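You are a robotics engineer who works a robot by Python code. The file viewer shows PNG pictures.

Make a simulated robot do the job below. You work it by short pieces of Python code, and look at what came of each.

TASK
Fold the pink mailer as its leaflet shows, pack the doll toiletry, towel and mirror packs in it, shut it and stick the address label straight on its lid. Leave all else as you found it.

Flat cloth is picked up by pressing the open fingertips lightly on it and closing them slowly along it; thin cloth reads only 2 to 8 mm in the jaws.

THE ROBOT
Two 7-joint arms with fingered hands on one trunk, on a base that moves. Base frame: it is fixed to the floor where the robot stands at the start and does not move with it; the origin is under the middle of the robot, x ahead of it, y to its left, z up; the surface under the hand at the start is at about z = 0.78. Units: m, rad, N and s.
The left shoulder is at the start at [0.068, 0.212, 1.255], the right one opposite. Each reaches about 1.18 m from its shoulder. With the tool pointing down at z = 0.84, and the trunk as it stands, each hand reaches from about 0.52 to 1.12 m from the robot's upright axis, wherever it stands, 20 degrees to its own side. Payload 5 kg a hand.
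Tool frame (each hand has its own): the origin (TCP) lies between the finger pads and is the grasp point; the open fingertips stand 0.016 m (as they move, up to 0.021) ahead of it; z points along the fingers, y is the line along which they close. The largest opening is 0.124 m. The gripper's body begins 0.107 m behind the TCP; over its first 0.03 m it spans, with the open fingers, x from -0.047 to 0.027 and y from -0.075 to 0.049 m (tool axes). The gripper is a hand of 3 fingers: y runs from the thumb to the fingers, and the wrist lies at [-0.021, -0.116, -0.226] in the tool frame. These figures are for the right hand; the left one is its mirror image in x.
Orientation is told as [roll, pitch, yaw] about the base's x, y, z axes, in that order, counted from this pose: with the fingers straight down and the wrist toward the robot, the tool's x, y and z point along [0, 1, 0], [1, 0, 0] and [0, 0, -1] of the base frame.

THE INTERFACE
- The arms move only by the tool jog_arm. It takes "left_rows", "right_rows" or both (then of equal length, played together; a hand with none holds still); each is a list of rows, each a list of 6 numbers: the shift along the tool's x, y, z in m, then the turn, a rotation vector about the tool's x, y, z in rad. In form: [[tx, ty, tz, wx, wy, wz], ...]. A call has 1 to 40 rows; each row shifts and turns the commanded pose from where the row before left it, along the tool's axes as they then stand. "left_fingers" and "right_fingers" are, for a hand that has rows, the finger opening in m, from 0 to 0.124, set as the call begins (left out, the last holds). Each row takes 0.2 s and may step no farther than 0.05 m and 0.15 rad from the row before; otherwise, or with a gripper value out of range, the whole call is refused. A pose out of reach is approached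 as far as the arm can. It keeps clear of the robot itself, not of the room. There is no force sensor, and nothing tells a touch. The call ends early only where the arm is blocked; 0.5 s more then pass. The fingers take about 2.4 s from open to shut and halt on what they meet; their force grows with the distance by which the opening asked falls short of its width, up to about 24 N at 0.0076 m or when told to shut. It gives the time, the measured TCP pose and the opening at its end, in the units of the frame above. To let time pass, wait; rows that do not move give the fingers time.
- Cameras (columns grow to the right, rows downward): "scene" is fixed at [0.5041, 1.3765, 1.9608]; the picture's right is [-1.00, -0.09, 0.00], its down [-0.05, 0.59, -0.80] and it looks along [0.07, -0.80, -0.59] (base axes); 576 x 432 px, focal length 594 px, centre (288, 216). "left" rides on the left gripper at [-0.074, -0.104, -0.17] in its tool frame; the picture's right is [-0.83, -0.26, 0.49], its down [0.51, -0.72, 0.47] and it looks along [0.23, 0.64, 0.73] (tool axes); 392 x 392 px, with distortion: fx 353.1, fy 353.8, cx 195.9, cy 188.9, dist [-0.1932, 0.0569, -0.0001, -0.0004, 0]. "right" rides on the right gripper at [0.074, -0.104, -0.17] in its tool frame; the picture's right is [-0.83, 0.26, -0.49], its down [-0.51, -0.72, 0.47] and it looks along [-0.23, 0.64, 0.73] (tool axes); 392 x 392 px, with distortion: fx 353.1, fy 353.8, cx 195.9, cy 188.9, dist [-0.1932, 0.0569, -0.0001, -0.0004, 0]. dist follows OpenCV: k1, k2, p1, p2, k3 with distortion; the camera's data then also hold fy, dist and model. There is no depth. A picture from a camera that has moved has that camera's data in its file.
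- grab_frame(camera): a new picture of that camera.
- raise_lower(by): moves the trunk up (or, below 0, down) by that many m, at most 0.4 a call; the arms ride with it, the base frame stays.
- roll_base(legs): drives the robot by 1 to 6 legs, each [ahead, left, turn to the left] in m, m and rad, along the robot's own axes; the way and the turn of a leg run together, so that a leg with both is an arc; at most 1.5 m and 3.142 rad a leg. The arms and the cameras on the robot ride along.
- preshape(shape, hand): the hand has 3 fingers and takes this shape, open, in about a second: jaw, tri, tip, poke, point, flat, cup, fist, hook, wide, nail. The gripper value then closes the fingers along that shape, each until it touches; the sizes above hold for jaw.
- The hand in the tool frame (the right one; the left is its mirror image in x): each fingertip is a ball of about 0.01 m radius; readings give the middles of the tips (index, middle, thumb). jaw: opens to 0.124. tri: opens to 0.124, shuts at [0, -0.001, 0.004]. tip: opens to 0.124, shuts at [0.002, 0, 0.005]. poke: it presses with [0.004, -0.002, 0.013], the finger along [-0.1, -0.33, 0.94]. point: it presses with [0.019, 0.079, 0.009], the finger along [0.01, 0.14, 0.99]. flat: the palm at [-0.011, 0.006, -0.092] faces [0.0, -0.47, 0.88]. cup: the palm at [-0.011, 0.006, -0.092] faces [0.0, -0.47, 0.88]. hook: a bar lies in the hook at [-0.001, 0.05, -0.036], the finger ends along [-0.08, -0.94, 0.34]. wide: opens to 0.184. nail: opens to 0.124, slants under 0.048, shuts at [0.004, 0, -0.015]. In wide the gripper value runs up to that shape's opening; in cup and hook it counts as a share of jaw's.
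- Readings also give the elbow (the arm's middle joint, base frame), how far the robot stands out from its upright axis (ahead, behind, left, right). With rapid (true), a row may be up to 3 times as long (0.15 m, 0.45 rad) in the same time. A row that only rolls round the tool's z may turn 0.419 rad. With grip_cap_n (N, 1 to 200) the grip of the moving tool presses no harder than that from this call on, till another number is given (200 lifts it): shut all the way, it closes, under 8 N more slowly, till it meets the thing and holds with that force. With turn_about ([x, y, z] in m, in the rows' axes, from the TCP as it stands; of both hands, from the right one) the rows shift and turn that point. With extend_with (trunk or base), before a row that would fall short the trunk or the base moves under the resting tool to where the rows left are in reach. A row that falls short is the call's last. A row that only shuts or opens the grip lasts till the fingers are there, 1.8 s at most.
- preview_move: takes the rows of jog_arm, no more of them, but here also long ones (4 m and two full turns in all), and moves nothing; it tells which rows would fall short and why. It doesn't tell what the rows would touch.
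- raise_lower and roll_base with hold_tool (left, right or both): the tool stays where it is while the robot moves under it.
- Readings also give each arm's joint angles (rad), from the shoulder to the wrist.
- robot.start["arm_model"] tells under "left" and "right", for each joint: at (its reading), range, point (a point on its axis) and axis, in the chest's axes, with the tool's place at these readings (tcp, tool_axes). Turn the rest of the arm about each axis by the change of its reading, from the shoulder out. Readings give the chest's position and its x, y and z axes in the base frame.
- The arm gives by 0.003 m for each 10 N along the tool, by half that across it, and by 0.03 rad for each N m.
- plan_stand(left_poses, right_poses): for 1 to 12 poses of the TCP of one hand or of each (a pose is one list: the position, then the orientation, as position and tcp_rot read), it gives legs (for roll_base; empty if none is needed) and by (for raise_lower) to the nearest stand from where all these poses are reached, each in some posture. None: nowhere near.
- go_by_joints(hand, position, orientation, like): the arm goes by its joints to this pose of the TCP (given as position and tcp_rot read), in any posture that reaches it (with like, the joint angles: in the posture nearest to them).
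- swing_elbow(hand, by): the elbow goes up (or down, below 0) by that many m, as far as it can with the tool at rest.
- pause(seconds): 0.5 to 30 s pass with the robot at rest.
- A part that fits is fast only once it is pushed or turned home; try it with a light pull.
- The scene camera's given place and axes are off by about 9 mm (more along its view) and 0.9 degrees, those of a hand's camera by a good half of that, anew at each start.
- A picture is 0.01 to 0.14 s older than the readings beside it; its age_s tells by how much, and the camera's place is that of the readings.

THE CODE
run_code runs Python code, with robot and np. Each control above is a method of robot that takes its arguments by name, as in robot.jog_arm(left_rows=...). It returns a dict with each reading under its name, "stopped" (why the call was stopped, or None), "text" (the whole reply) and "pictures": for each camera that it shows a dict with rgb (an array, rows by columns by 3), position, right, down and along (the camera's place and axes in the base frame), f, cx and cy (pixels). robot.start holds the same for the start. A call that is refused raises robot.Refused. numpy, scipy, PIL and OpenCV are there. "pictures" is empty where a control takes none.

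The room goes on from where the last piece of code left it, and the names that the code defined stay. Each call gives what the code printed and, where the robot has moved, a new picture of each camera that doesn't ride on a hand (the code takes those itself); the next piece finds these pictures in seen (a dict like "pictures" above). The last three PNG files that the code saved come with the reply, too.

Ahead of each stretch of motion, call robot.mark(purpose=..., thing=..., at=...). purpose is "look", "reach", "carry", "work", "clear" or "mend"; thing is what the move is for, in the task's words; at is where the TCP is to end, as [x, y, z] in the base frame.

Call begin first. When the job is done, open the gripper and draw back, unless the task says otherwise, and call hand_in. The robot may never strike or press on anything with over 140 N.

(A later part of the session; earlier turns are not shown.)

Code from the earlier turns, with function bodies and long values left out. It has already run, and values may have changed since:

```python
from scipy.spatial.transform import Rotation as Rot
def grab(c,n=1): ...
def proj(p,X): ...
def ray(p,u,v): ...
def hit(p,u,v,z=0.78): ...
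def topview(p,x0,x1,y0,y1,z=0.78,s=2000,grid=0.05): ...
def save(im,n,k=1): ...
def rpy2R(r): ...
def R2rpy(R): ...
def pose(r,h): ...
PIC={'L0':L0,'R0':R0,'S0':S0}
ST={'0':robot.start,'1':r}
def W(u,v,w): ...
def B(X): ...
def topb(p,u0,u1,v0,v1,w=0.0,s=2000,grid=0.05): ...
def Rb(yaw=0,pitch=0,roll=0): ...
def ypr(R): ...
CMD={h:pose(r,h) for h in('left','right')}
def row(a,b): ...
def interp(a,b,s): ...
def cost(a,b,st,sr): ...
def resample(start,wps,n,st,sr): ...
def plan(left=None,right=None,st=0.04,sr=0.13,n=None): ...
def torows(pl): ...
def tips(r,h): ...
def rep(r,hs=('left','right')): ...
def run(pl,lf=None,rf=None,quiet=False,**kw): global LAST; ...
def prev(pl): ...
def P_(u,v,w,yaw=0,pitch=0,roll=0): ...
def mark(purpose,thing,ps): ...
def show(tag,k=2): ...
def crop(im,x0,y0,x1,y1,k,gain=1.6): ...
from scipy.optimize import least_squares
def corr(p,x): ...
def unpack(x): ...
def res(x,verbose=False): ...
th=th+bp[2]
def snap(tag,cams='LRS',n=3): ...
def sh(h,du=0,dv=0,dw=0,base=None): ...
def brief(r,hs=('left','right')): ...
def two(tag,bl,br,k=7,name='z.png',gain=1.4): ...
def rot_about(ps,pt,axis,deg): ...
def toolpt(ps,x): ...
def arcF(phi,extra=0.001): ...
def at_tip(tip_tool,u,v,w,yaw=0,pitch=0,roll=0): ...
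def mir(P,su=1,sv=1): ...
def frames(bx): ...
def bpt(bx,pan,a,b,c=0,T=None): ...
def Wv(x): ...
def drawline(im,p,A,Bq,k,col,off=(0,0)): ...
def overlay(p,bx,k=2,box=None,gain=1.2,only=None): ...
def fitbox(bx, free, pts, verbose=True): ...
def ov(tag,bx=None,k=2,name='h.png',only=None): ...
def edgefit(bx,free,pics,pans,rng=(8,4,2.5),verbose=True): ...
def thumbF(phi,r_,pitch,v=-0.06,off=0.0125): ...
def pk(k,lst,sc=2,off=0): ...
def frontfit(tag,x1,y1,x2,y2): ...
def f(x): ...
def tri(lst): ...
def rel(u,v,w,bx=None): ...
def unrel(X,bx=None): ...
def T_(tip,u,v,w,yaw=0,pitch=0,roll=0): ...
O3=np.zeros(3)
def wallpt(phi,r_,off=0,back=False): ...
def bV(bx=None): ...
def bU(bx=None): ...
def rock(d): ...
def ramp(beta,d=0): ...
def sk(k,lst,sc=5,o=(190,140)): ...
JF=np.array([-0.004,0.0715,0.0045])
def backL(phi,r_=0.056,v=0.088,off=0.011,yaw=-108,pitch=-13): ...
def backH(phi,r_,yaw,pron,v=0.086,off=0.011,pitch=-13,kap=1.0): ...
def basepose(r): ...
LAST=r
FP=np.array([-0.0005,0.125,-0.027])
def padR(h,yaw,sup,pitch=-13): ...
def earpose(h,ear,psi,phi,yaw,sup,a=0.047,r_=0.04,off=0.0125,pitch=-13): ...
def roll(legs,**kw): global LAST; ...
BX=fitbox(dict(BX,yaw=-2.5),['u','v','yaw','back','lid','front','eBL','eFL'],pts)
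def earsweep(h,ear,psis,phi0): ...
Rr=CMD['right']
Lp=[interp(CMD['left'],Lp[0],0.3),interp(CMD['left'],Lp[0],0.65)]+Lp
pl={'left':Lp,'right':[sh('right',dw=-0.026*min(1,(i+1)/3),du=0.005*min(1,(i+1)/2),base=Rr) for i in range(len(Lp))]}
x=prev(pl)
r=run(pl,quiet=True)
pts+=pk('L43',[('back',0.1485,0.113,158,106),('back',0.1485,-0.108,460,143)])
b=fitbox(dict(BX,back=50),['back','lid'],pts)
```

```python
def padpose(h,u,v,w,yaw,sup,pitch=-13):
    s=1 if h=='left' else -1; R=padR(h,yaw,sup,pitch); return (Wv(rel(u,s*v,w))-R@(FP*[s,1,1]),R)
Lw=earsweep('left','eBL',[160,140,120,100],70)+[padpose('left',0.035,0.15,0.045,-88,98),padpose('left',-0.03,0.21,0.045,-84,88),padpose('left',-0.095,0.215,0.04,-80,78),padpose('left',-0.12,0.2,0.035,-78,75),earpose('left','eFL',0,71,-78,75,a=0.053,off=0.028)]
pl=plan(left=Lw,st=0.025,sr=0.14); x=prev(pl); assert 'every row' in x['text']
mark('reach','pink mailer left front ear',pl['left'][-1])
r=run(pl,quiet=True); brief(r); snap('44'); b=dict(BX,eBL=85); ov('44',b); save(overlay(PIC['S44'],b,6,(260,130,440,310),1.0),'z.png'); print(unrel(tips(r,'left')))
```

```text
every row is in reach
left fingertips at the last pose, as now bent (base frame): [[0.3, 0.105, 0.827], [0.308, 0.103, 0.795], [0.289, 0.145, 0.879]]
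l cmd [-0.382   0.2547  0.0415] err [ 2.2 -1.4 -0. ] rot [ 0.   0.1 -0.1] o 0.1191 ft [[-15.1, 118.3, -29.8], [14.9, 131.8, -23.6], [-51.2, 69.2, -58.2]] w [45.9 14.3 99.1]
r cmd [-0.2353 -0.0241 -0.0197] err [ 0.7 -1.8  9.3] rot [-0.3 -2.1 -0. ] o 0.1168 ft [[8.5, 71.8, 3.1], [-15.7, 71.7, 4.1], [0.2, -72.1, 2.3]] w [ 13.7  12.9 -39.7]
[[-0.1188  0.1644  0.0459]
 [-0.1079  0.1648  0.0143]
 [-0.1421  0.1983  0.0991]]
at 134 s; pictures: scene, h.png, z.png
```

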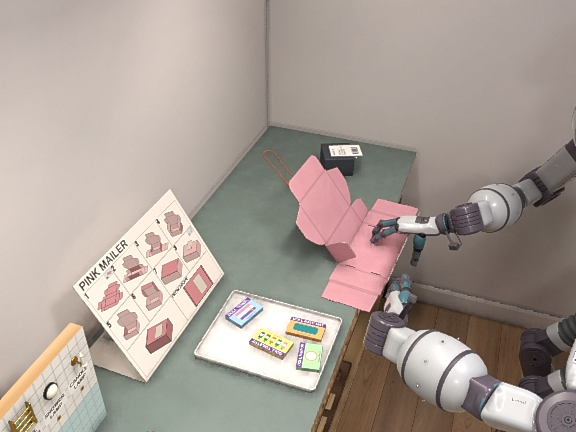

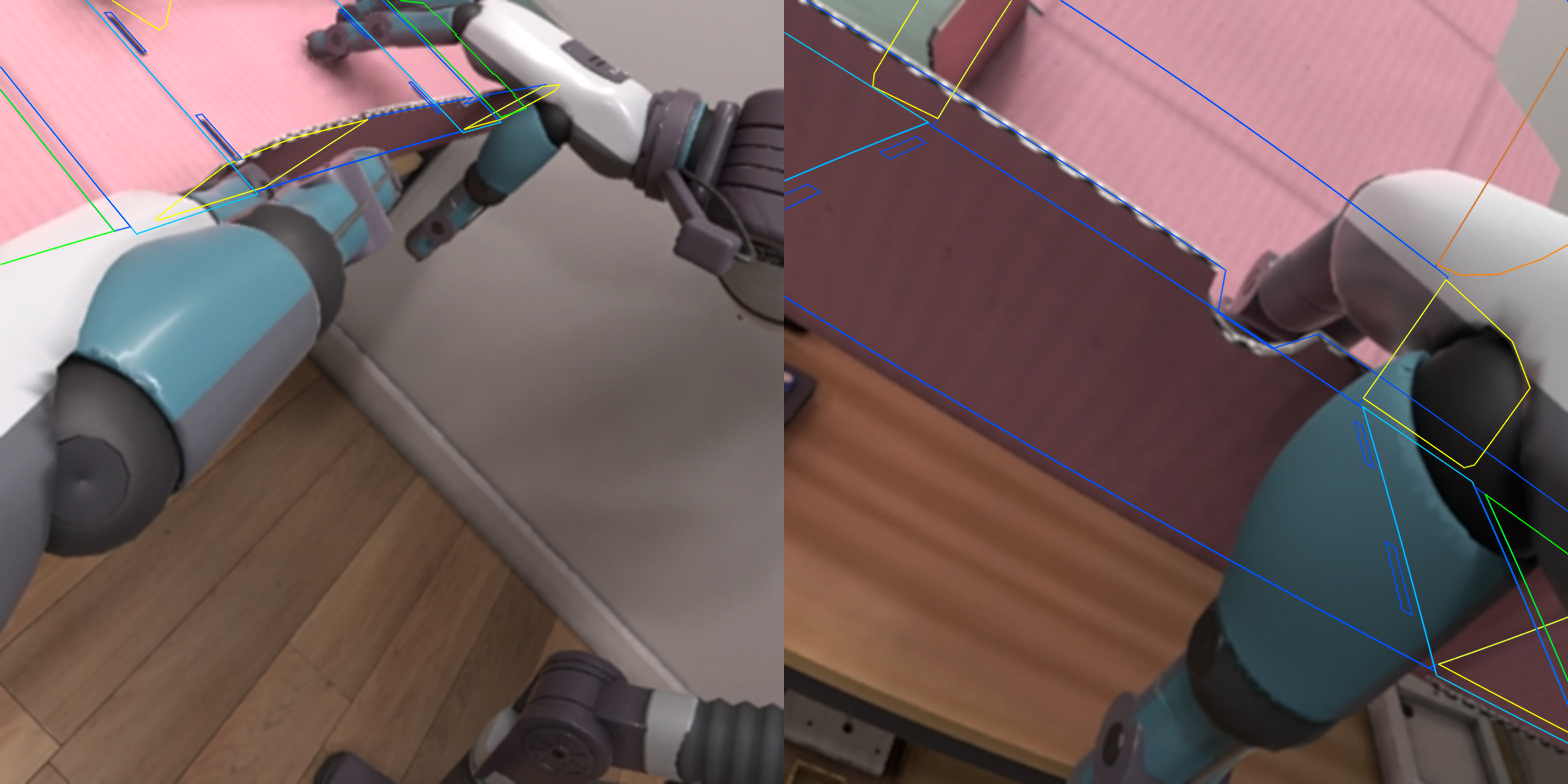

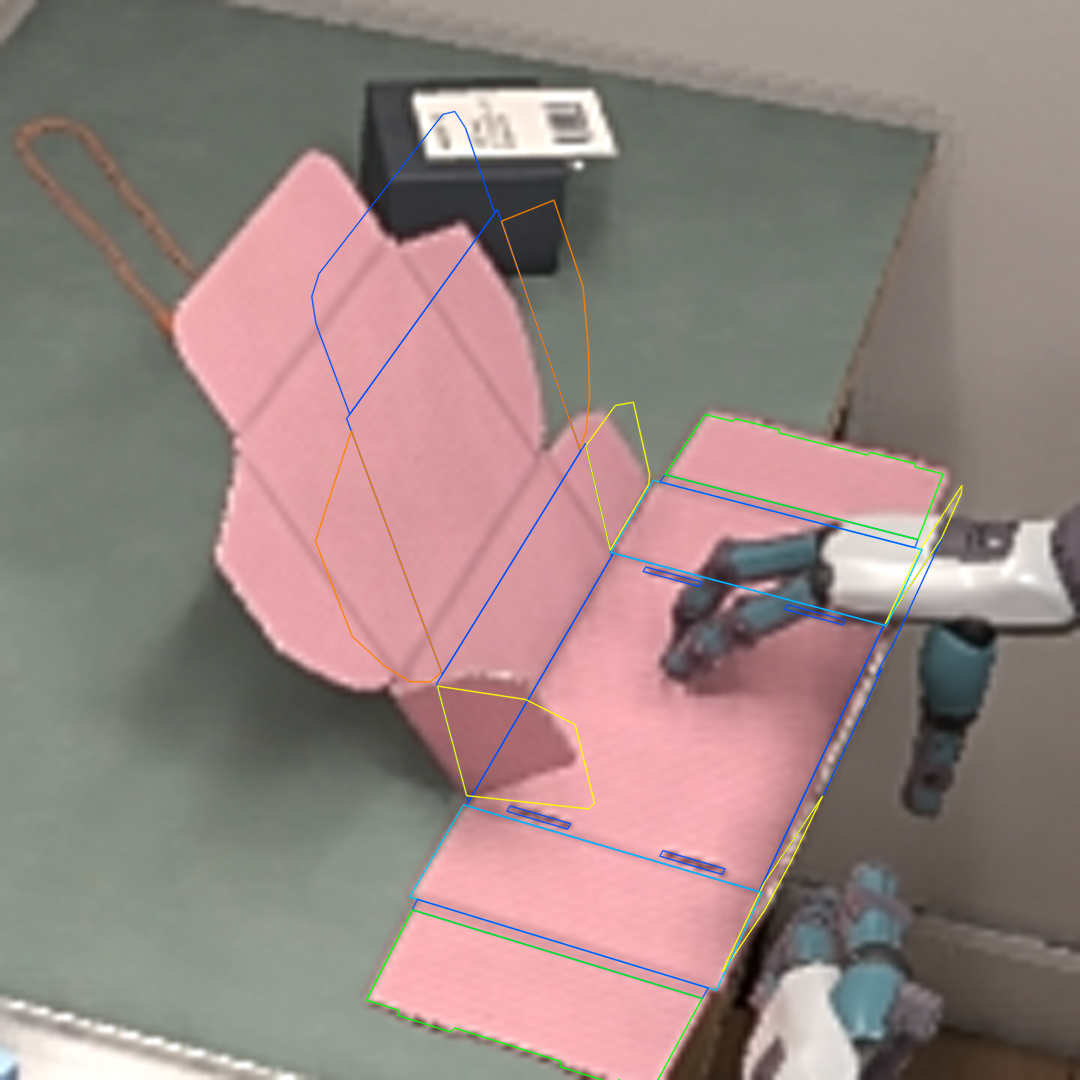

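```python
pts=sk('S44',[('wR',0.2683,-0.1685,463,221),('wL',0.2683,0.1685,216,558),('back',0.1485,-0.108,543,456),('back',0.1485,0.108,392,684),('eBL',0.084,0.185,577,755),('eBL',0.1313,0.185,514,677)],6,(260,130))
pts+=pk('R44',[('eBL',0.084,0.185,932,34)],off=784)
b=fitbox(dict(BX,back=53,eBL=95),['back','lid','eBL'],pts); BX=b
Lp=earsweep('left','eFL',[0,15,30,48,66,84,102,120,138,155,166,174],71)
Lp=[interp(CMD['left'],Lp[0],0.55)]+Lp
pl={'left':Lp}
x=prev(pl); assert 'every row' in x['text']
mark('work','pink mailer left front ear',Lp[-1])
r=run(pl,quiet=True); brief(r); snap('45'); b=dict(BX,eFL=165,front=55); ov('45',b); save(overlay(PIC['S45'],b,6,(260,130,440,310),1.0),'z.png'); print(unrel(tips(r,'left')))
```

```text
{'back': 55.6738, 'lid': -4.7473, 'eBL': 91.1105} res [ 0.2  0.3  0.2  0.5  0.5 -0.3  1.6 -0.3  0.6  0.6  3.4  0.8  0.5 -0.9]
every row is in reach
left fingertips at the last pose, as now bent (base frame): [[0.303, 0.002, 0.841], [0.312, -0.005, 0.809], [0.307, 0.043, 0.893]]
l cmd [-0.3208  0.1867  0.0562] err [ 0.6 -1.4 -1.6] rot [-0.  -0.   0.3] o 0.1191 ft [[-16.6, 118.1, -30.0], [15.1, 130.4, -25.5], [-51.2, 69.2, -58.2]] w [ 60.9  28.7 112.5]
r cmd [-0.2353 -0.0241 -0.0197] err [ 0.9 -2.   9.5] rot [-0.1 -2.2 -0. ] o 0.1168 ft [[8.5, 71.8, 3.1], [-15.2, 71.8, 5.3], [0.2, -72.1, 2.3]] w [ 14.1  12.1 -39.6]
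[[-0.0851  0.0681  0.0609]
 [-0.0733  0.0668  0.0287]
 [-0.0945  0.1085  0.1125]]
at 140 s; pictures: scene, h.png, z.png
```

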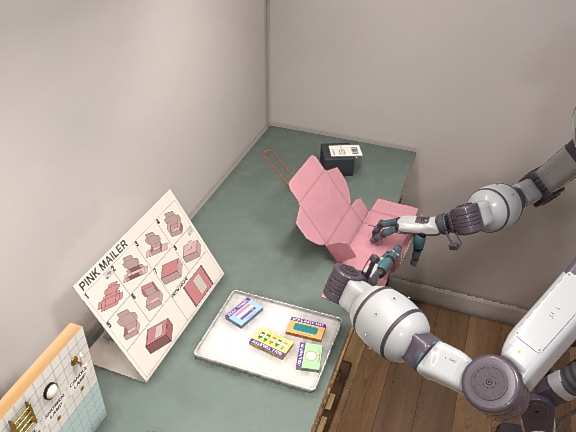

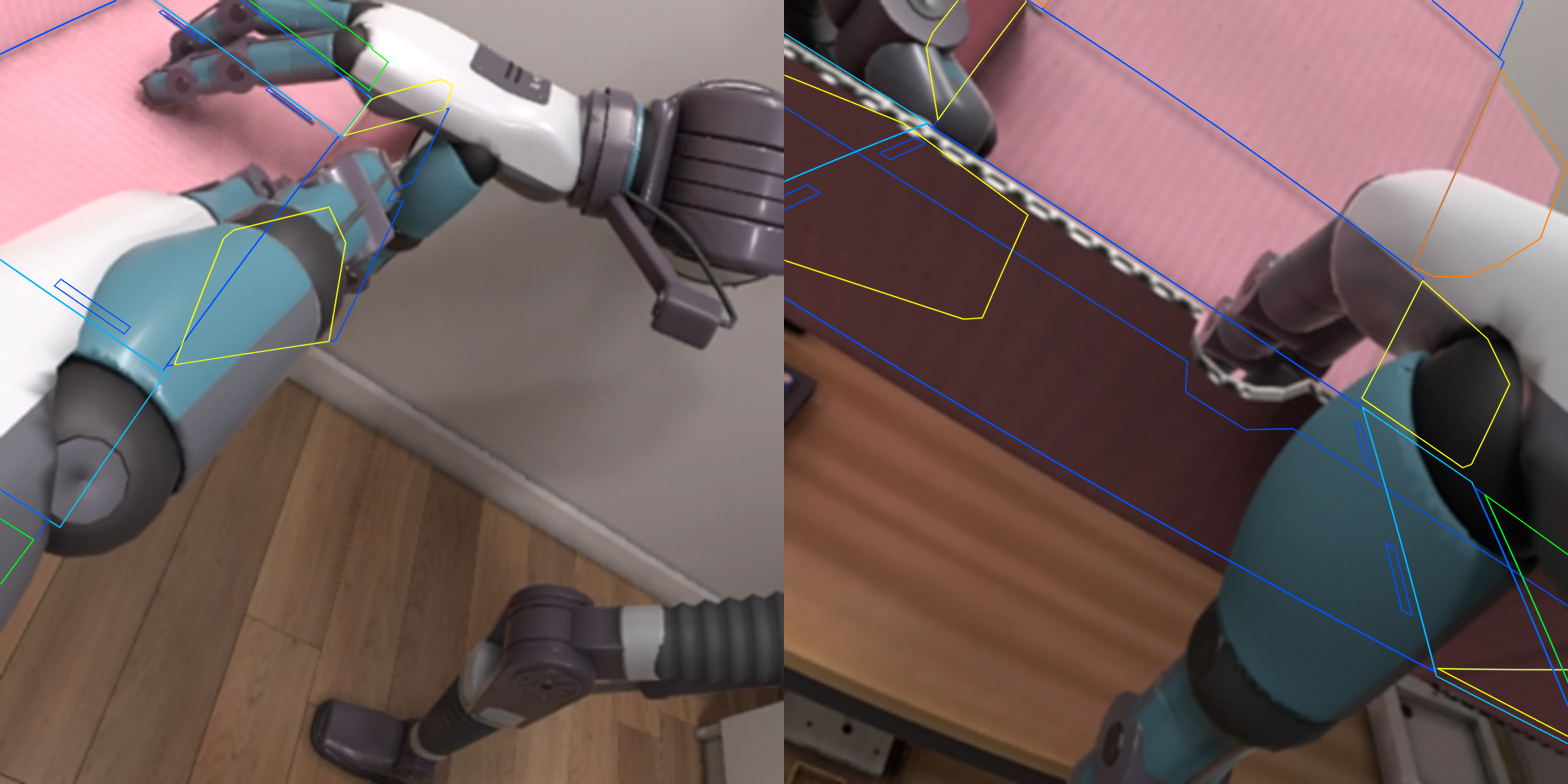

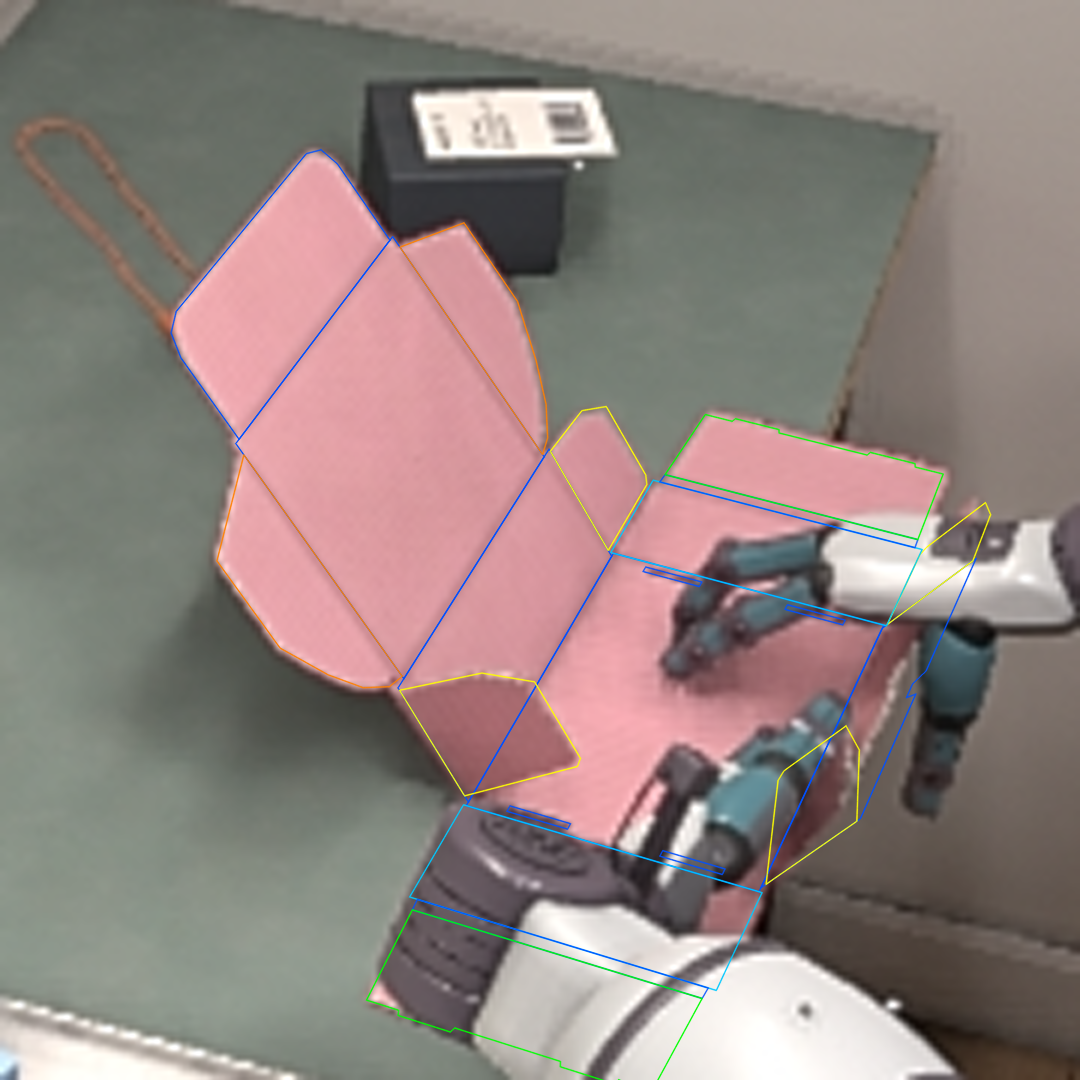

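```python
for k in ['42','43','44','45']:
    r=ST[k]; p,R=pose(r,'left'); print(k,'Lwrist',B(p+R@[0.021,-0.116,-0.226]).round(3),'elbow',B(r['left_elbow']).round(3),r['left_joint angles'],'R elbow',B(r['right_elbow']).round(3),r['stands out'])
AM=robot.start['arm_model']
def fk(h,q,r=None):
    r=r or LAST; m=AM[h]; Rm=np.eye(3); t=np.zeros(3); pts=[]
    for i in range(7):
        p=np.array(m['point'][i]); a=np.array(m['axis'][i]); pts.append(Rm@p+t)
        Q=Rot.from_rotvec(a/np.linalg.norm(a)*(q[i]-m['at'][i])).as_matrix(); t=t+Rm@(p-Q@p); Rm=Rm@Q
    Cx=np.array(r['chest axes']).T; c=np.array(r['chest position'])
    return c+Cx@(Rm@np.array(m['tcp'])+t),Cx@Rm@np.array(m['tool_axes']).T,np.array([c+Cx@p for p in pts])
def track(h,poses,q=None):
    q=np.array(q if q is not None else LAST[h+'_joint angles'],float); out=[]; rg=np.array(AM[h]['range'])
    for ps in poses:
        q0=q.copy()
        def f(x):
            p,R,_=fk(h,x); return np.r_[(p-ps[0])*100,Rot.from_matrix(R@ps[1].T).as_rotvec()*30,(x-q0)*0.3]
        q=least_squares(f,np.clip(q,rg[:,0]+1e-4,rg[:,1]-1e-4),bounds=(rg[:,0],rg[:,1])).x; p,R,pts=fk(h,q); out.append((q,B(pts[3]),B(pts[5]),np.linalg.norm(p-ps[0])))
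    return out
for h in('left','right'):
    p,R,pts=fk(h,LAST[h+'_joint angles']); print(h,(p-pose(LAST,h)[0])*1000,B(pts[3]),B(LAST[h+'_elbow']))
S=PIC['S44']; print('wall/table corner',B(hit(S,415,152,0.781)),B(hit(S,268,127,0.781)),'baseboard',B(hit(S,400,296,0)),B(hit(S,480,316,0)))
Rw_=[sh('right',dw=0.1),padpose('right',0.0,0.24,0.12,-50,40,-9),padpose('right',0.12,0.22,0.05,-96,100,-9),earpose('right','eBR',-5,56,-99,110,a=0.055,off=0.03,pitch=-9)]+earsweep('right','eBR',[60,120,175],60)+[padpose('right',-0.03,0.21,0.045,-84,88),earpose('right','eFR',0,71,-78,75,a=0.053,off=0.028)]+earsweep('right','eFR',[60,120,175],66)
pl=plan(right=Rw_,st=0.06,sr=0.25)
for q,e,w_,er in track('right',pl['right']): print(q.round(2),e.round(2),w_.round(2),round(er,3))
```

```text
42 Lwrist [0.009 0.456 0.132] elbow [-0.423  0.493  0.224] [1.326, 0.543, -0.874, 0.887, 2.147, -1.77, 0.122] R elbow [-0.638 -0.415  0.085] [0.893, 0.26, 0.527, 0.563]
43 Lwrist [-0.11   0.363  0.149] elbow [-0.509  0.551  0.183] [1.105, 0.677, -0.831, 1.457, 2.138, -1.274, 0.443] R elbow [-0.641 -0.42   0.082] [0.774, 0.26, 0.588, 0.563]
44 Lwrist [-0.296  0.472  0.142] elbow [-0.678  0.672  0.245] [0.71, 1.072, -0.681, 1.862, 2.126, -1.145, -0.126] R elbow [-0.642 -0.421  0.084] [0.666, 0.26, 0.716, 0.564]
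45 Lwrist [-0.164  0.36   0.155] elbow [-0.543  0.584  0.189] [1.04, 0.773, -0.845, 1.637, 2.028, -1.506, -0.126] R elbow [-0.642 -0.421  0.084] [0.724, 0.26, 0.624, 0.564]
left [-0.0136  0.0831  1.0793] [-0.5465  0.5819  0.1885] [-0.5434  0.5844  0.1887]
right [0.3142 0.4612 0.2841] [-0.6415 -0.4197  0.0846] [-0.6415 -0.4209  0.0842]
wall/table corner [-0.1869 -0.6361  0.001 ] [ 0.4286 -0.6221  0.001 ] baseboard [-0.2198 -0.6495 -0.78  ] [-0.5869 -0.6491 -0.78  ]
[ 0.7   0.62 -0.85  2.31 -0.27 -1.46  1.07] [-0.62 -0.42  0.09] [-0.42 -0.04  0.21] 0.0
[ 0.73  0.68 -0.78  2.4  -0.11 -1.48  1.04] [-0.61 -0.44  0.11] [-0.42 -0.07  0.26] 0.0
[ 0.65  0.94 -0.63  2.43  0.23 -1.2   1.08] [-0.65 -0.53  0.19] [-0.42 -0.17  0.27] 0.0
[ 0.57  1.24 -0.54  2.38  0.57 -0.81  1.07] [-0.68 -0.61  0.31] [-0.4  -0.26  0.28] 0.0
[ 0.55  1.49 -0.58  2.27  1.09 -0.42  0.73] [-0.7  -0.64  0.42] [-0.39 -0.36  0.27] 0.0
[ 0.63  1.6  -0.71  2.11  2.19 -0.4  -0.29] [-0.7  -0.64  0.47] [-0.37 -0.44  0.26] 0.0
[ 0.79  1.41 -0.7   1.89  2.18 -0.81 -0.16] [-0.67 -0.63  0.39] [-0.28 -0.47  0.26] 0.0
[ 0.97  1.22 -0.75  1.65  2.18 -1.17 -0.07] [-0.62 -0.6   0.33] [-0.2  -0.49  0.24] 0.0
[ 1.12  1.05 -0.81  1.37  2.22 -1.47 -0.  ] [-0.55 -0.56  0.29] [-0.12 -0.5   0.21] 0.0
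[ 1.26  0.87 -0.87  1.05  2.25 -1.74  0.04] [-0.48 -0.5   0.26] [-0.05 -0.5   0.17] 0.0
[ 1.27  0.78 -0.91  0.99  2.25 -1.72  0.17] [-0.46 -0.47  0.25] [-0.03 -0.45  0.14] 0.0
[ 1.14  0.91 -0.86  1.27  2.33 -1.57  0.2 ] [-0.52 -0.52  0.25] [-0.09 -0.44  0.15] 0.0
[ 1.06  0.97 -0.83  1.46  2.36 -1.39  0.26] [-0.55 -0.54  0.25] [-0.13 -0.41  0.16] 0.0
[ 1.02  0.95 -0.83  1.54  2.33 -1.19  0.34] [-0.55 -0.53  0.24] [-0.15 -0.37  0.15] 0.0
[ 0.97  0.99 -0.81  1.58  2.34 -1.15  0.27] [-0.57 -0.54  0.24] [-0.17 -0.38  0.15] 0.0
[ 0.9   1.08 -0.77  1.62  2.37 -1.19  0.13] [-0.6  -0.57  0.26] [-0.2  -0.42  0.15] 0.0
[ 0.82  1.17 -0.74  1.65  2.4  -1.22 -0.03] [-0.63 -0.59  0.29] [-0.23 -0.46  0.15] 0.0
[ 0.73  1.26 -0.72  1.71  2.44 -1.19 -0.18] [-0.66 -0.61  0.32] [-0.27 -0.48  0.15] 0.0
[ 0.6   1.34 -0.72  1.86  2.45 -0.99 -0.31] [-0.69 -0.62  0.35] [-0.33 -0.45  0.14] 0.0
[ 0.61  1.32 -0.72  1.9   2.39 -0.96 -0.33] [-0.68 -0.62  0.34] [-0.33 -0.43  0.15] 0.0
[ 0.81  1.19 -0.76  1.79  2.29 -1.16 -0.23] [-0.64 -0.59  0.29] [-0.26 -0.41  0.16] 0.0
[ 0.93  1.04 -0.84  1.76  2.18 -1.31 -0.21] [-0.59 -0.56  0.25] [-0.22 -0.34  0.15] 0.0
at 140 s; pictures: none, as the robot has not moved
```

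```python
Lw=earsweep('left','eFL',[160,140,120,100],68)+[padpose('left',-0.035,0.145,0.055,-86,70),padpose('left',-0.02,0.145,0.11,-70,40),T_(O3,-0.075,0.16,0.12,-35,-10)]
pl=plan(left=Lw,st=0.035,sr=0.14); x=prev(pl); assert 'every row' in x['text']
mark('clear','pink mailer left front ear',pl['left'][-1])
r=run(pl,quiet=True); brief(r); snap('46')
mark('reach','pink mailer right ears',CMD['right'])
r=roll([[0.0,0.16,0.0]],hold_tool='both'); rep(r)
r=robot.preshape(shape='jaw',hand='left'); LAST=r
snap('47'); b=dict(BX,eFL=92,front=66); ov('47',b); save(overlay(PIC['S47'],b,6,(260,130,440,310),1.0),'z.png'); rep(r)
```

```text
every row is in reach
left fingertips at the last pose, as now bent (base frame): [[0.394, -0.015, 0.949], [0.428, -0.008, 0.945], [0.336, 0.007, 0.968]]
l cmd [-0.2378  0.1724  0.12  ] err [ 1.1 -0.3 -0.6] rot [-0.1  0.1 -0.1] o 0.1191 ft [[-16.6, 118.1, -30.0], [14.4, 130.7, -23.7], [-51.2, 69.2, -58.2]] w [169.6 165.5 188.9]
r cmd [-0.2353 -0.0241 -0.0197] err [ 0.7 -1.9  9.2] rot [-0.2 -2.1 -0. ] o 0.1158 ft [[8.5, 71.8, 3.1], [-16.2, 71.5, 4.1], [0.8, -71.9, 1.6]] w [ 13.6  12.7 -39.1]
base [-0.8219  0.2075] 1.2367598967216322
t 150.2 stopped None
left [-0.2377  0.1685  0.1182] [-39.5 -10.   -0.2] err mm [0. 0. 0.] deg 0.0 open 0.1191 elbow [-0.5   0.66  0.15] q [1.072, 0.559, -0.909, 2.238, 0.538, -1.304, 0.504]
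   tips [[-0.1625, 0.0851, 0.1682], [-0.1324, 0.1004, 0.1641], [-0.2254, 0.0922, 0.1877]]
right [-0.2352 -0.0256 -0.0109] [ -2.1 -22.1  -0.5] err mm [0. 0. 0.] deg 0.0 open 0.1162 elbow [-0.7  -0.39  0.2 ] q [0.513, 0.991, -0.71, 2.265, -0.23, -1.079, 1.283]
   tips [[-0.1672, -0.0196, 0.0132], [-0.1671, -0.0427, 0.0122], [-0.3011, -0.0224, -0.0395]]
t 151.2 stopped None
left [-0.2376  0.1688  0.118 ] [-39.3 -10.   -0.2] err mm [ 0.1  0.2 -0.2] deg 0.2 open 0.1191 elbow [-0.5   0.66  0.15] q [1.073, 0.56, -0.909, 2.238, 0.538, -1.304, 0.503]
   tips [[-0.19, 0.1183, 0.1248], [-0.168, 0.1326, 0.1262], [-0.2915, 0.2034, 0.1019]]
right [-0.2335 -0.0275 -0.0088] [ -1.9 -23.   -0.5] err mm [ 1.7 -1.8  2.1] deg 0.9 open 0.1137 elbow [-0.7  -0.39  0.19] q [0.51, 0.99, -0.707, 2.269, -0.248, -1.075, 1.285]
   tips [[-0.1659, -0.0212, 0.0164], [-0.1725, -0.0464, 0.0117], [-0.2989, -0.0245, -0.0384]]
at 152 s; pictures: scene, h.png, z.png
```

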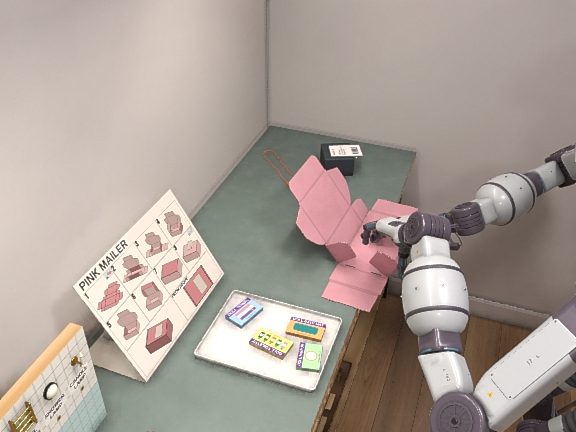

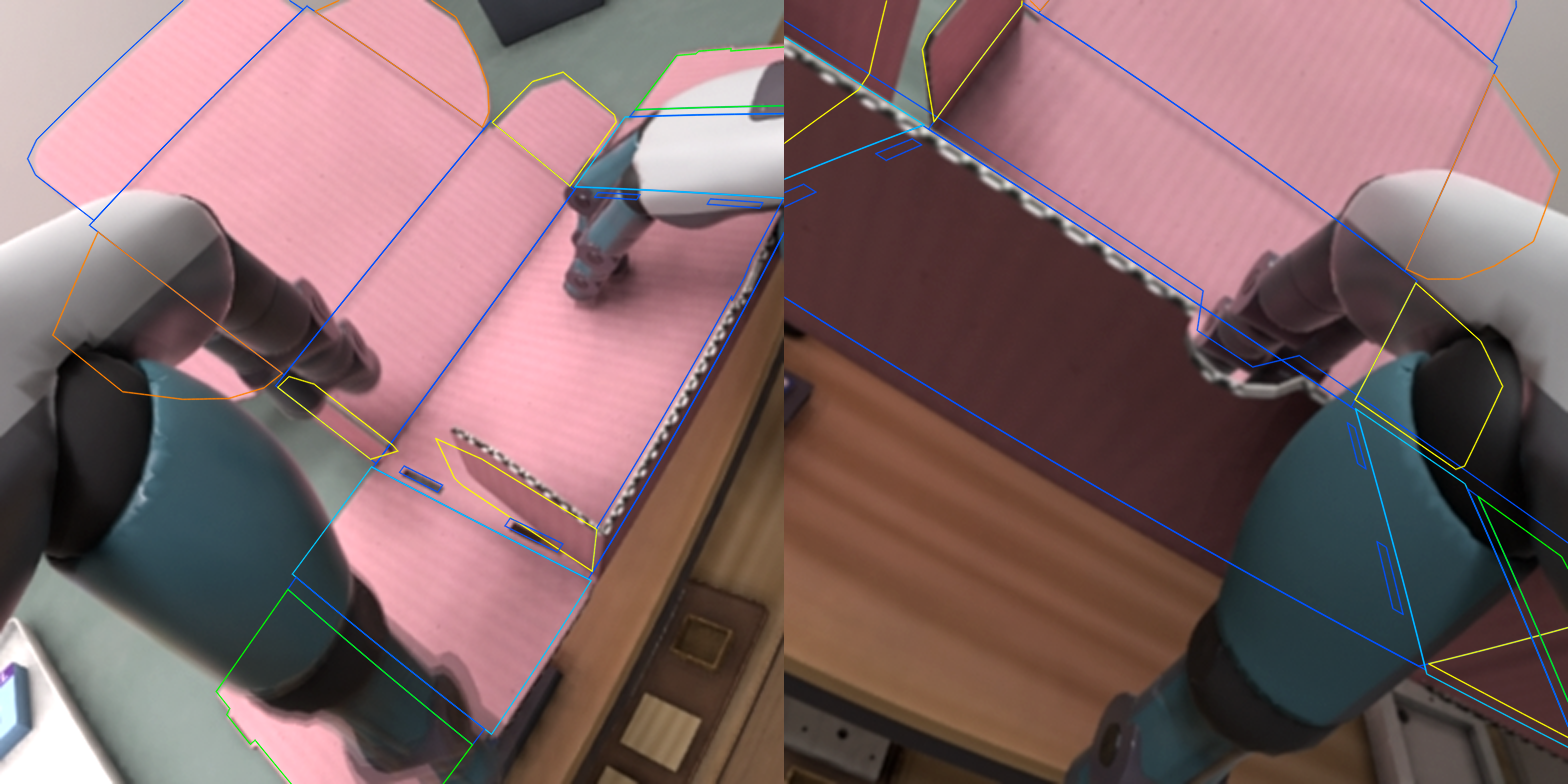

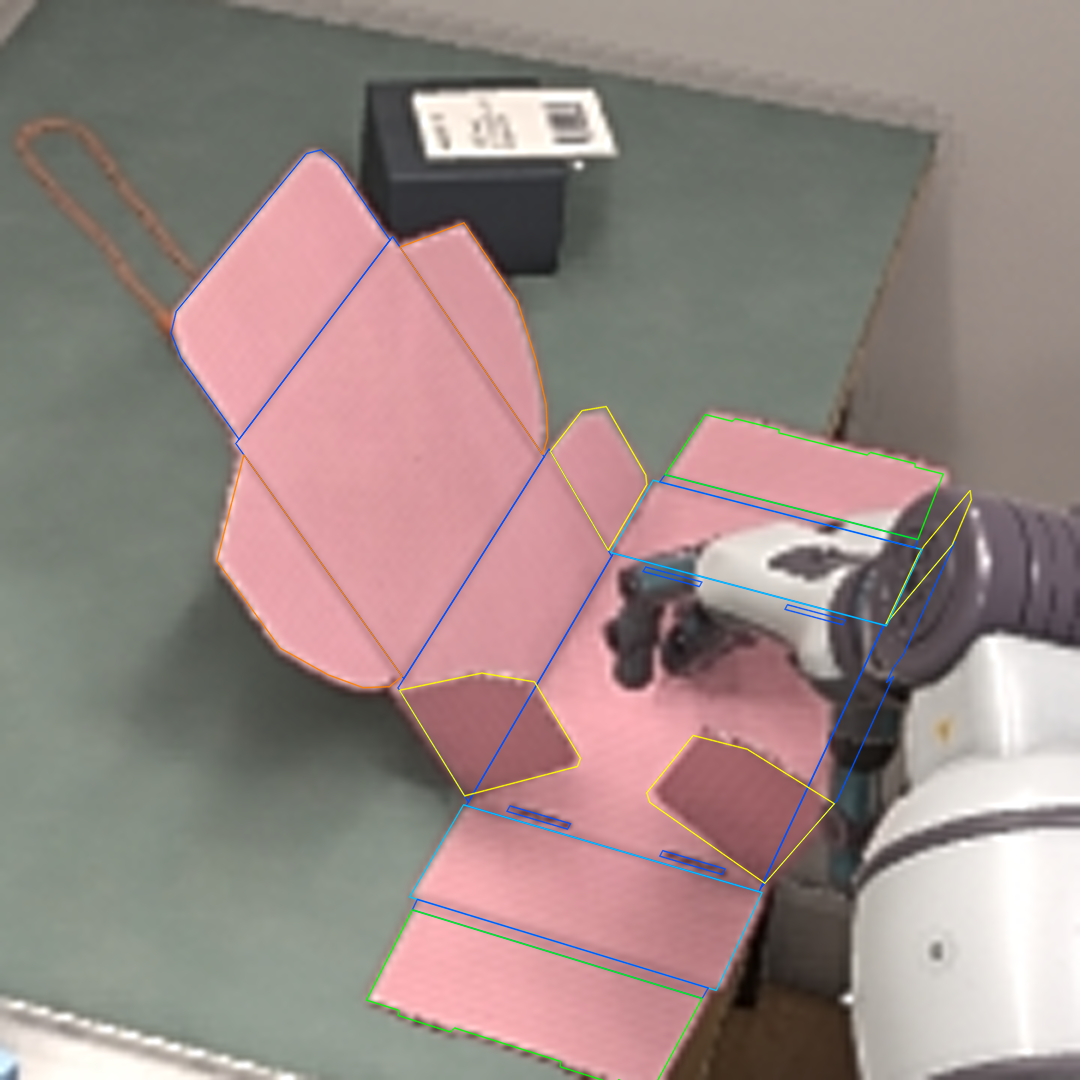

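```python
BX.update(front=64,eFL=96)
JFL=JF*[-1,1,1]
Rp=plan(right=[sh('right',du=-0.008,dw=0.06),sh('right',du=-0.008,dw=0.125,dv=-0.02),T_(O3,-0.06,-0.22,0.14,50,-10)],st=0.04,sr=0.14)['right']
n=len(Rp)
Lp=[CMD['left']]*3+resample(CMD['left'],[T_(JFL,-0.004,0.05,0.135,-22,-15)],n-3,0.04,0.14)
Lp2=resample(Lp[-1],[T_(JFL,-0.002,0.045,0.03,-20,-15),T_(JFL,0.004,0.045,0.012,-20,-15),T_(JFL,0.004,0.045,0.0,-20,-15)],6,0.04,0.14)
pl={'left':Lp+Lp2,'right':Rp+[Rp[-1]]*6}
x=prev(pl); assert 'every row' in x['text']
mark('reach','pink mailer right ears',Rp[-1])
r=run(pl,quiet=True); brief(r)
r=robot.preshape(shape='flat',hand='right'); LAST=r; rep(r); CMD['right']=pose(r,'right')
snap('48'); ov('48',BX); save(overlay(PIC['S48'],BX,6,(260,130,440,310),1.0),'z.png')
```

```text
every row is in reach
left fingertips at the last pose, as now bent (base frame): [[0.371, -0.057, 0.78], [0.389, -0.039, 0.78], [0.27, 0.036, 0.745]]
right fingertips at the last pose, as now bent (base frame): [[0.291, -0.235, 0.929], [0.303, -0.255, 0.927], [0.173, -0.315, 0.905]]
l cmd [-0.2331  0.0771 -0.0142] err [2.7 0.3 7.9] rot [-0.7 -2.1 -0. ] o 0.1235 ft [[-9.3, 71.0, 3.3], [15.6, 75.5, 3.6], [-0.2, -71.8, 1.6]] w [ 11.5  12.6 -29. ]
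r cmd [-0.2503 -0.2077  0.14  ] err [ 1.2  0.5 -0.2] rot [ 0.2  0.2 -0. ] o 0.1164 ft [[8.5, 71.8, 3.1], [-15.0, 72.1, 4.8], [0.8, -71.9, 1.6]] w [149.2 147.5 125.8]
t 159.3 stopped None
left [-0.2299  0.0776 -0.0058] [-24.2 -17.8   0.2] err mm [3.2 0.5 8.4] deg 2.8 open 0.122 elbow [-0.55  0.57  0.07] q [0.892, 0.36, -1.087, 2.037, -0.091, -1.194, 0.813]
   tips [[-0.1699, 0.0421, 0.0125], [-0.1579, 0.0624, 0.0126], [-0.2919, 0.1053, -0.0292]]
right [-0.2494 -0.2087  0.1421] [ 45.8 -10.    0.2] err mm [ 0.9 -1.   2.1] deg 0.2 open 0.0002 elbow [-0.55 -0.36  0.73] q [-0.08, 2.313, -0.375, 2.037, 1.054, 0.466, 0.55]
   tips [[-0.1847, -0.1202, 0.1868], [-0.155, -0.133, 0.1815], [-0.2565, -0.1291, 0.2071]]
at 159 s; pictures: scene, h.png, z.png
```

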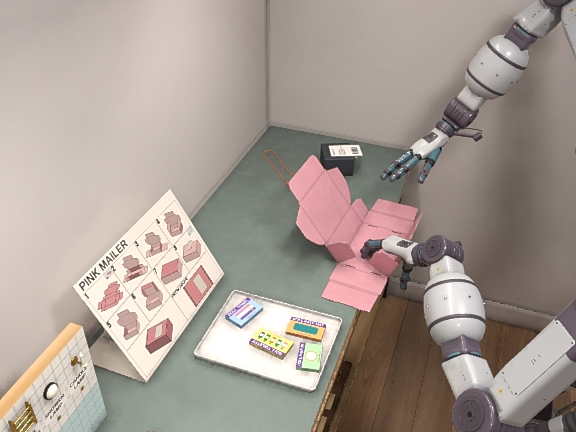

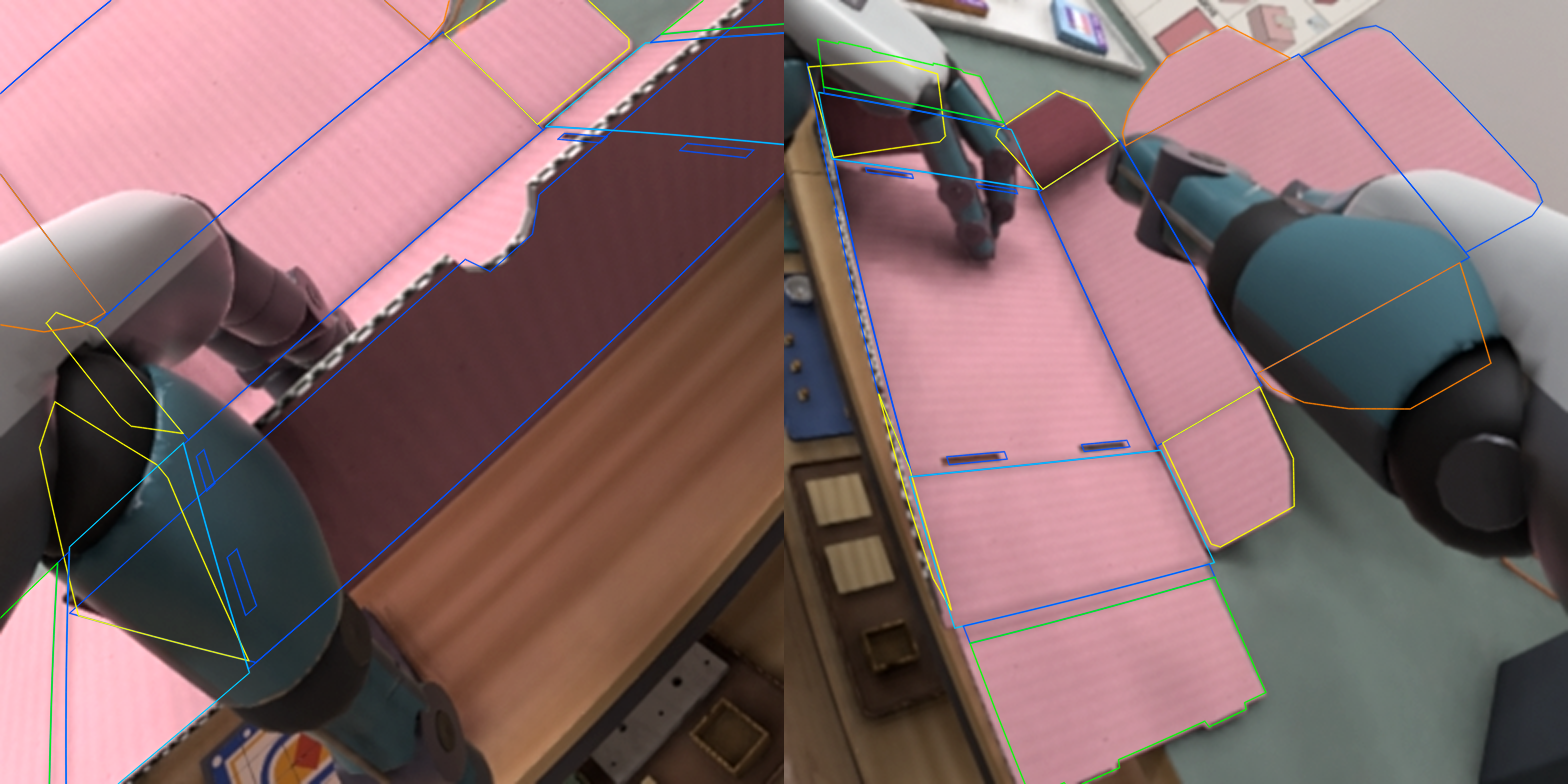

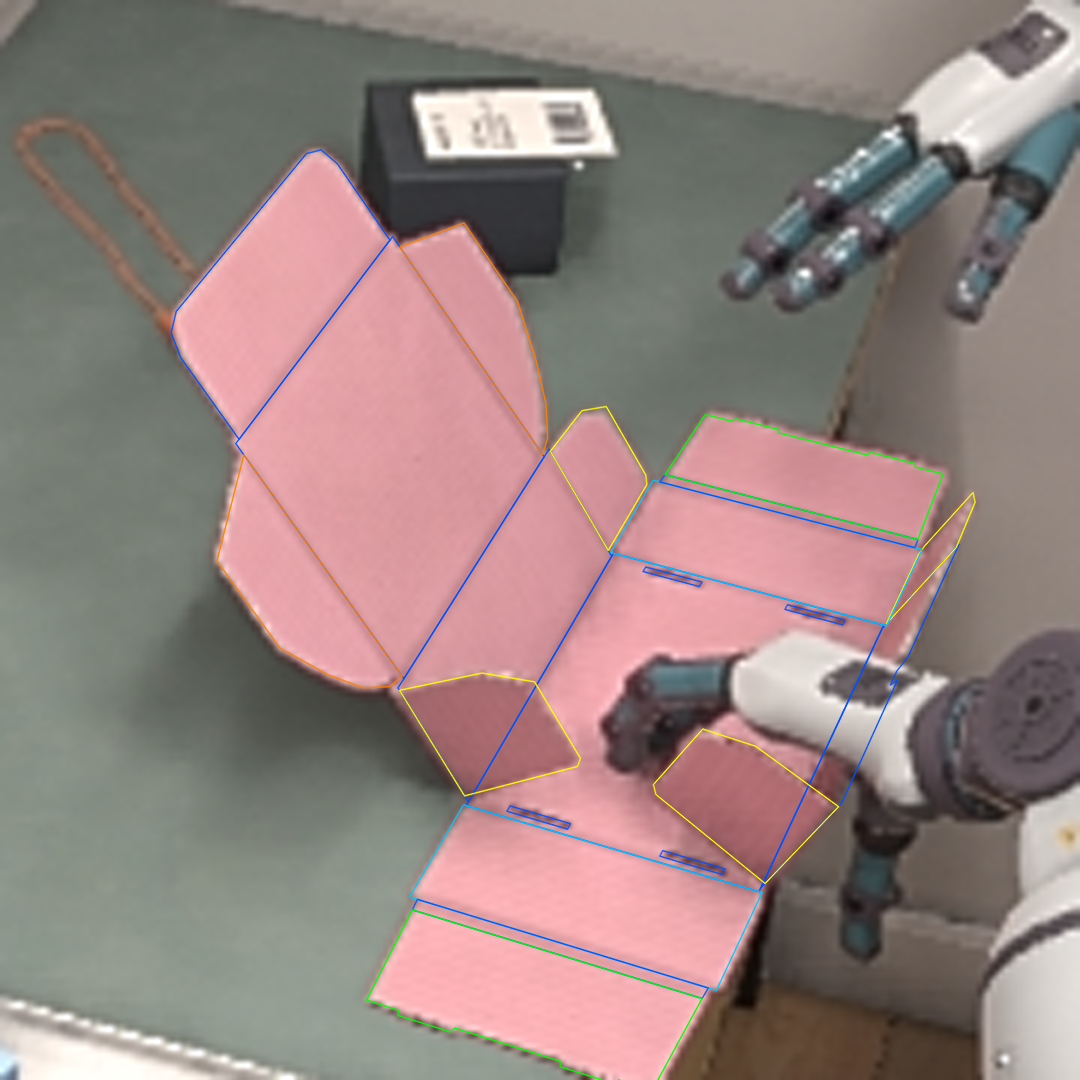

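```python
BX=edgefit(BX,['u','v','yaw','back','lid'],['S48','R48'],['oL','iL','oR','iR','wL','wR','tuck','eBR'],rng=(3,2.5))
Rw_=[padpose('right',0.05,0.19,0.14,-72,45,-9),padpose('right',0.10,0.225,0.07,-90,90,-9),padpose('right',0.122,0.215,0.038,-96,106,-9),earpose('right','eBR',-3,56,-98,108,a=0.056,r_=0.048,off=0.02,pitch=-9)]
pl=plan(right=Rw_,st=0.035,sr=0.14); x=prev(pl); assert 'every row' in x['text']
for q,e,w_,er in track('right',pl['right'][::2]): print(q.round(2),e.round(2),w_.round(2),round(er,3))
n=len(pl['right']); k=n*6//10
mark('reach','pink mailer right back ear',pl['right'][-1])
r=run({'right':pl['right'][:k]},quiet=True); rep(r,('right',)); print(r['stands out'])
REST=pl['right'][k:]
```

```text
{'u': -0.1745, 'v': 0.0063, 'yaw': -4.3304, 'back': 55.1701, 'lid': -5.2387} n 187 med res 0.7
every row is in reach
right fingertips at the last pose, as now bent (base frame): [[0.419, -0.286, 0.825], [0.41, -0.287, 0.793], [0.42, -0.319, 0.891]]
[-0.19  2.41 -0.39  1.94  0.98  0.65  0.77] [-0.51 -0.32  0.73] [-0.31 -0.36  0.34] 0.0
[-0.38  2.5  -0.4   1.72  0.87  0.96  1.11] [-0.45 -0.29  0.7 ] [-0.26 -0.41  0.32] 0.0
[-0.57  2.52 -0.38  1.49  0.8   1.25  1.38] [-0.41 -0.28  0.64] [-0.22 -0.45  0.28] 0.0
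[-0.75  2.55 -0.36  1.24  0.78  1.49  1.68] [-0.37 -0.27  0.58] [-0.16 -0.48  0.25] 0.0
[-0.95  2.56 -0.31  0.96  0.8   1.74  1.97] [-0.35 -0.26  0.51] [-0.12 -0.5   0.22] 0.0
[-1.15  2.49 -0.02  0.65  0.64  1.89  2.38] [-0.37 -0.28  0.43] [-0.07 -0.5   0.18] 0.004
[-1.15  2.55 -0.    0.69  0.65  1.87  2.5 ] [-0.35 -0.26  0.43] [-0.05 -0.45  0.16] 0.01
t 162.0 stopped None
right [-0.2217 -0.2706  0.1103] [42.1  9.3 52.2] err mm [ 0.3  2.5 -4.1] deg 0.1 open 0.0002 elbow [-0.41 -0.33  0.58] q [-0.698, 2.374, -0.112, 1.25, 0.494, 1.358, 1.836]
   tips [[-0.1269, -0.1982, 0.1192], [-0.1074, -0.2051, 0.0925], [-0.1522, -0.2272, 0.1743]]
EXTRA ["right joints allow a turn about the tool's z of: [1.047, -0.873]"]
[0.721, 0.26, 0.434, 0.769]
at 162 s; pictures: scene
```

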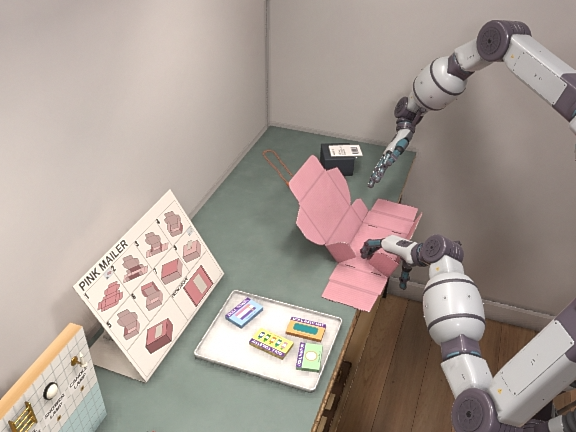

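```python
def earsweepR(ear,psis,phis):
    out=[]
    for p in psis:
        phi=np.interp(p,[0,20,60,90,135,180],phis)
        if ear[1]=='B': yaw=np.interp(p,[0,90,180],[-98,-92,-80]); sup=106; r_=np.interp(p,[0,40],[0.046,0.04])
        else: yaw=np.interp(p,[0,90,180],[-78,-88,-100]); sup=75; r_=0.04
        out.append(earpose('right',ear,p,phi,yaw,sup,r_=r_,pitch=-10))
    return out
SB=earsweepR('eBR',[0,15,30,48,66,84,102,120,138,155,168,178],[57,66,72,70,65,62])
pl={'right':REST+SB}; x=prev(pl)
for q,e,w_,er in track('right',pl['right'][::2]): print(q.round(2),e.round(2),w_.round(2),round(er,3))
```

```text
right hand would fall short: row 4, 5 (row 4: joint 1 at its end (1 is at the shoulder); short by 0.004 m and 0.035 rad; another posture of the arm reaches the last pose; with extend_with the robot looks for a place from which the rows are in reach)
right fingertips at the last pose, as now bent (base frame): [[0.416, -0.178, 0.839], [0.414, -0.179, 0.805], [0.406, -0.212, 0.896]]
[-0.8   2.4  -0.09  1.12  0.51  1.5   1.96] [-0.4  -0.32  0.55] [-0.14 -0.49  0.24] 0.0
[-1.04  2.45 -0.03  0.8   0.58  1.79  2.22] [-0.37 -0.3   0.47] [-0.1  -0.51  0.19] 0.0
[-1.15  2.51 -0.    0.66  0.64  1.89  2.48] [-0.36 -0.27  0.42] [-0.06 -0.49  0.17] 0.013
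[-1.15  2.56  0.    0.7   0.65  1.88  2.46] [-0.35 -0.26  0.42] [-0.05 -0.45  0.16] 0.003
[-1.03  2.52 -0.05  0.93  0.62  1.78  2.39] [-0.35 -0.27  0.47] [-0.09 -0.45  0.16] 0.0
[-0.91  2.51 -0.09  1.14  0.61  1.66  2.35] [-0.36 -0.28  0.52] [-0.13 -0.43  0.17] 0.0
[-0.84  2.51 -0.11  1.28  0.65  1.56  2.34] [-0.36 -0.28  0.54] [-0.15 -0.4   0.18] 0.0
[-0.81  2.52 -0.09  1.37  0.72  1.46  2.35] [-0.36 -0.27  0.56] [-0.16 -0.37  0.17] 0.0
[-0.82  2.53 -0.06  1.4   0.78  1.4   2.37] [-0.36 -0.27  0.55] [-0.16 -0.35  0.17] 0.0
at 162 s; pictures: scene
```

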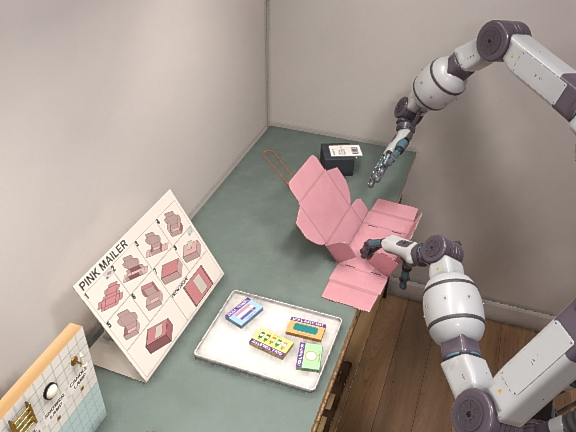

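```python
def earsweepR(ear,psis,phis):
    out=[]
    for p in psis:
        phi=np.interp(p,[0,20,60,90,135,180],phis); a=0.047
        if ear[1]=='B': yaw=np.interp(p,[0,90,180],[-84,-88,-80]); sup=106; r_=np.interp(p,[0,40],[0.046,0.04]); a=np.interp(p,[0,40],[0.054,0.047])
        else: yaw=np.interp(p,[0,90,180],[-78,-88,-100]); sup=75; r_=0.04
        out.append(earpose('right',ear,p,phi,yaw,sup,a=a,r_=r_,pitch=-10))
    return out
Rw_=[padpose('right',0.10,0.222,0.07,-83,90,-9),padpose('right',0.126,0.21,0.038,-83,104,-9),earpose('right','eBR',-3,55,-83,107,a=0.057,r_=0.048,off=0.023,pitch=-9)]
AP=plan(right=Rw_,st=0.025,sr=0.14)['right']
SB=earsweepR('eBR',[0,15,30,48,66,84,102,120,138,155,168,178],[57,66,72,70,65,62])
x=prev({'right':AP+SB}); assert 'every row' in x['text']
r=run({'right':AP},quiet=True); rep(r); snap('49'); ov('49',BX); save(overlay(PIC['S49'],BX,6,(260,130,440,310),1.0),'z.png'); print(unrel(tips(r,'right')))
```

```text
every row is in reach
right fingertips at the last pose, as now bent (base frame): [[0.416, -0.178, 0.839], [0.414, -0.179, 0.804], [0.406, -0.212, 0.896]]
t 163.9 stopped None
left [-0.229   0.0767 -0.0058] [-24.4 -17.8   0.3] err mm [ 4.1 -0.3  8.4] deg 2.8 open 0.1217 elbow [-0.55  0.57  0.07] q [0.89, 0.36, -1.089, 2.03, -0.089, -1.187, 0.813]
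   tips [[-0.1696, 0.0396, 0.0126], [-0.1594, 0.0621, 0.011], [-0.2909, 0.1046, -0.0293]]
right [-0.1647 -0.2102  0.0899] [36.1 31.6 84.9] err mm [ 0.7  2.9 -0.5] deg 0.3 open 0.0002 elbow [-0.38 -0.3   0.47] q [-1.052, 2.433, 0.11, 0.958, 0.642, 1.597, 2.546]
   tips [[-0.0635, -0.1654, 0.0446], [-0.066, -0.1685, 0.0114], [-0.0618, -0.2013, 0.1012]]
EXTRA ["right joints allow a turn about the tool's z of: [0.524, -0.349]"]
[[ 0.1236 -0.1628  0.0446]
 [ 0.1214 -0.1661  0.0114]
 [ 0.1281 -0.1984  0.1012]]
at 164 s; pictures: scene, h.png, z.png
```

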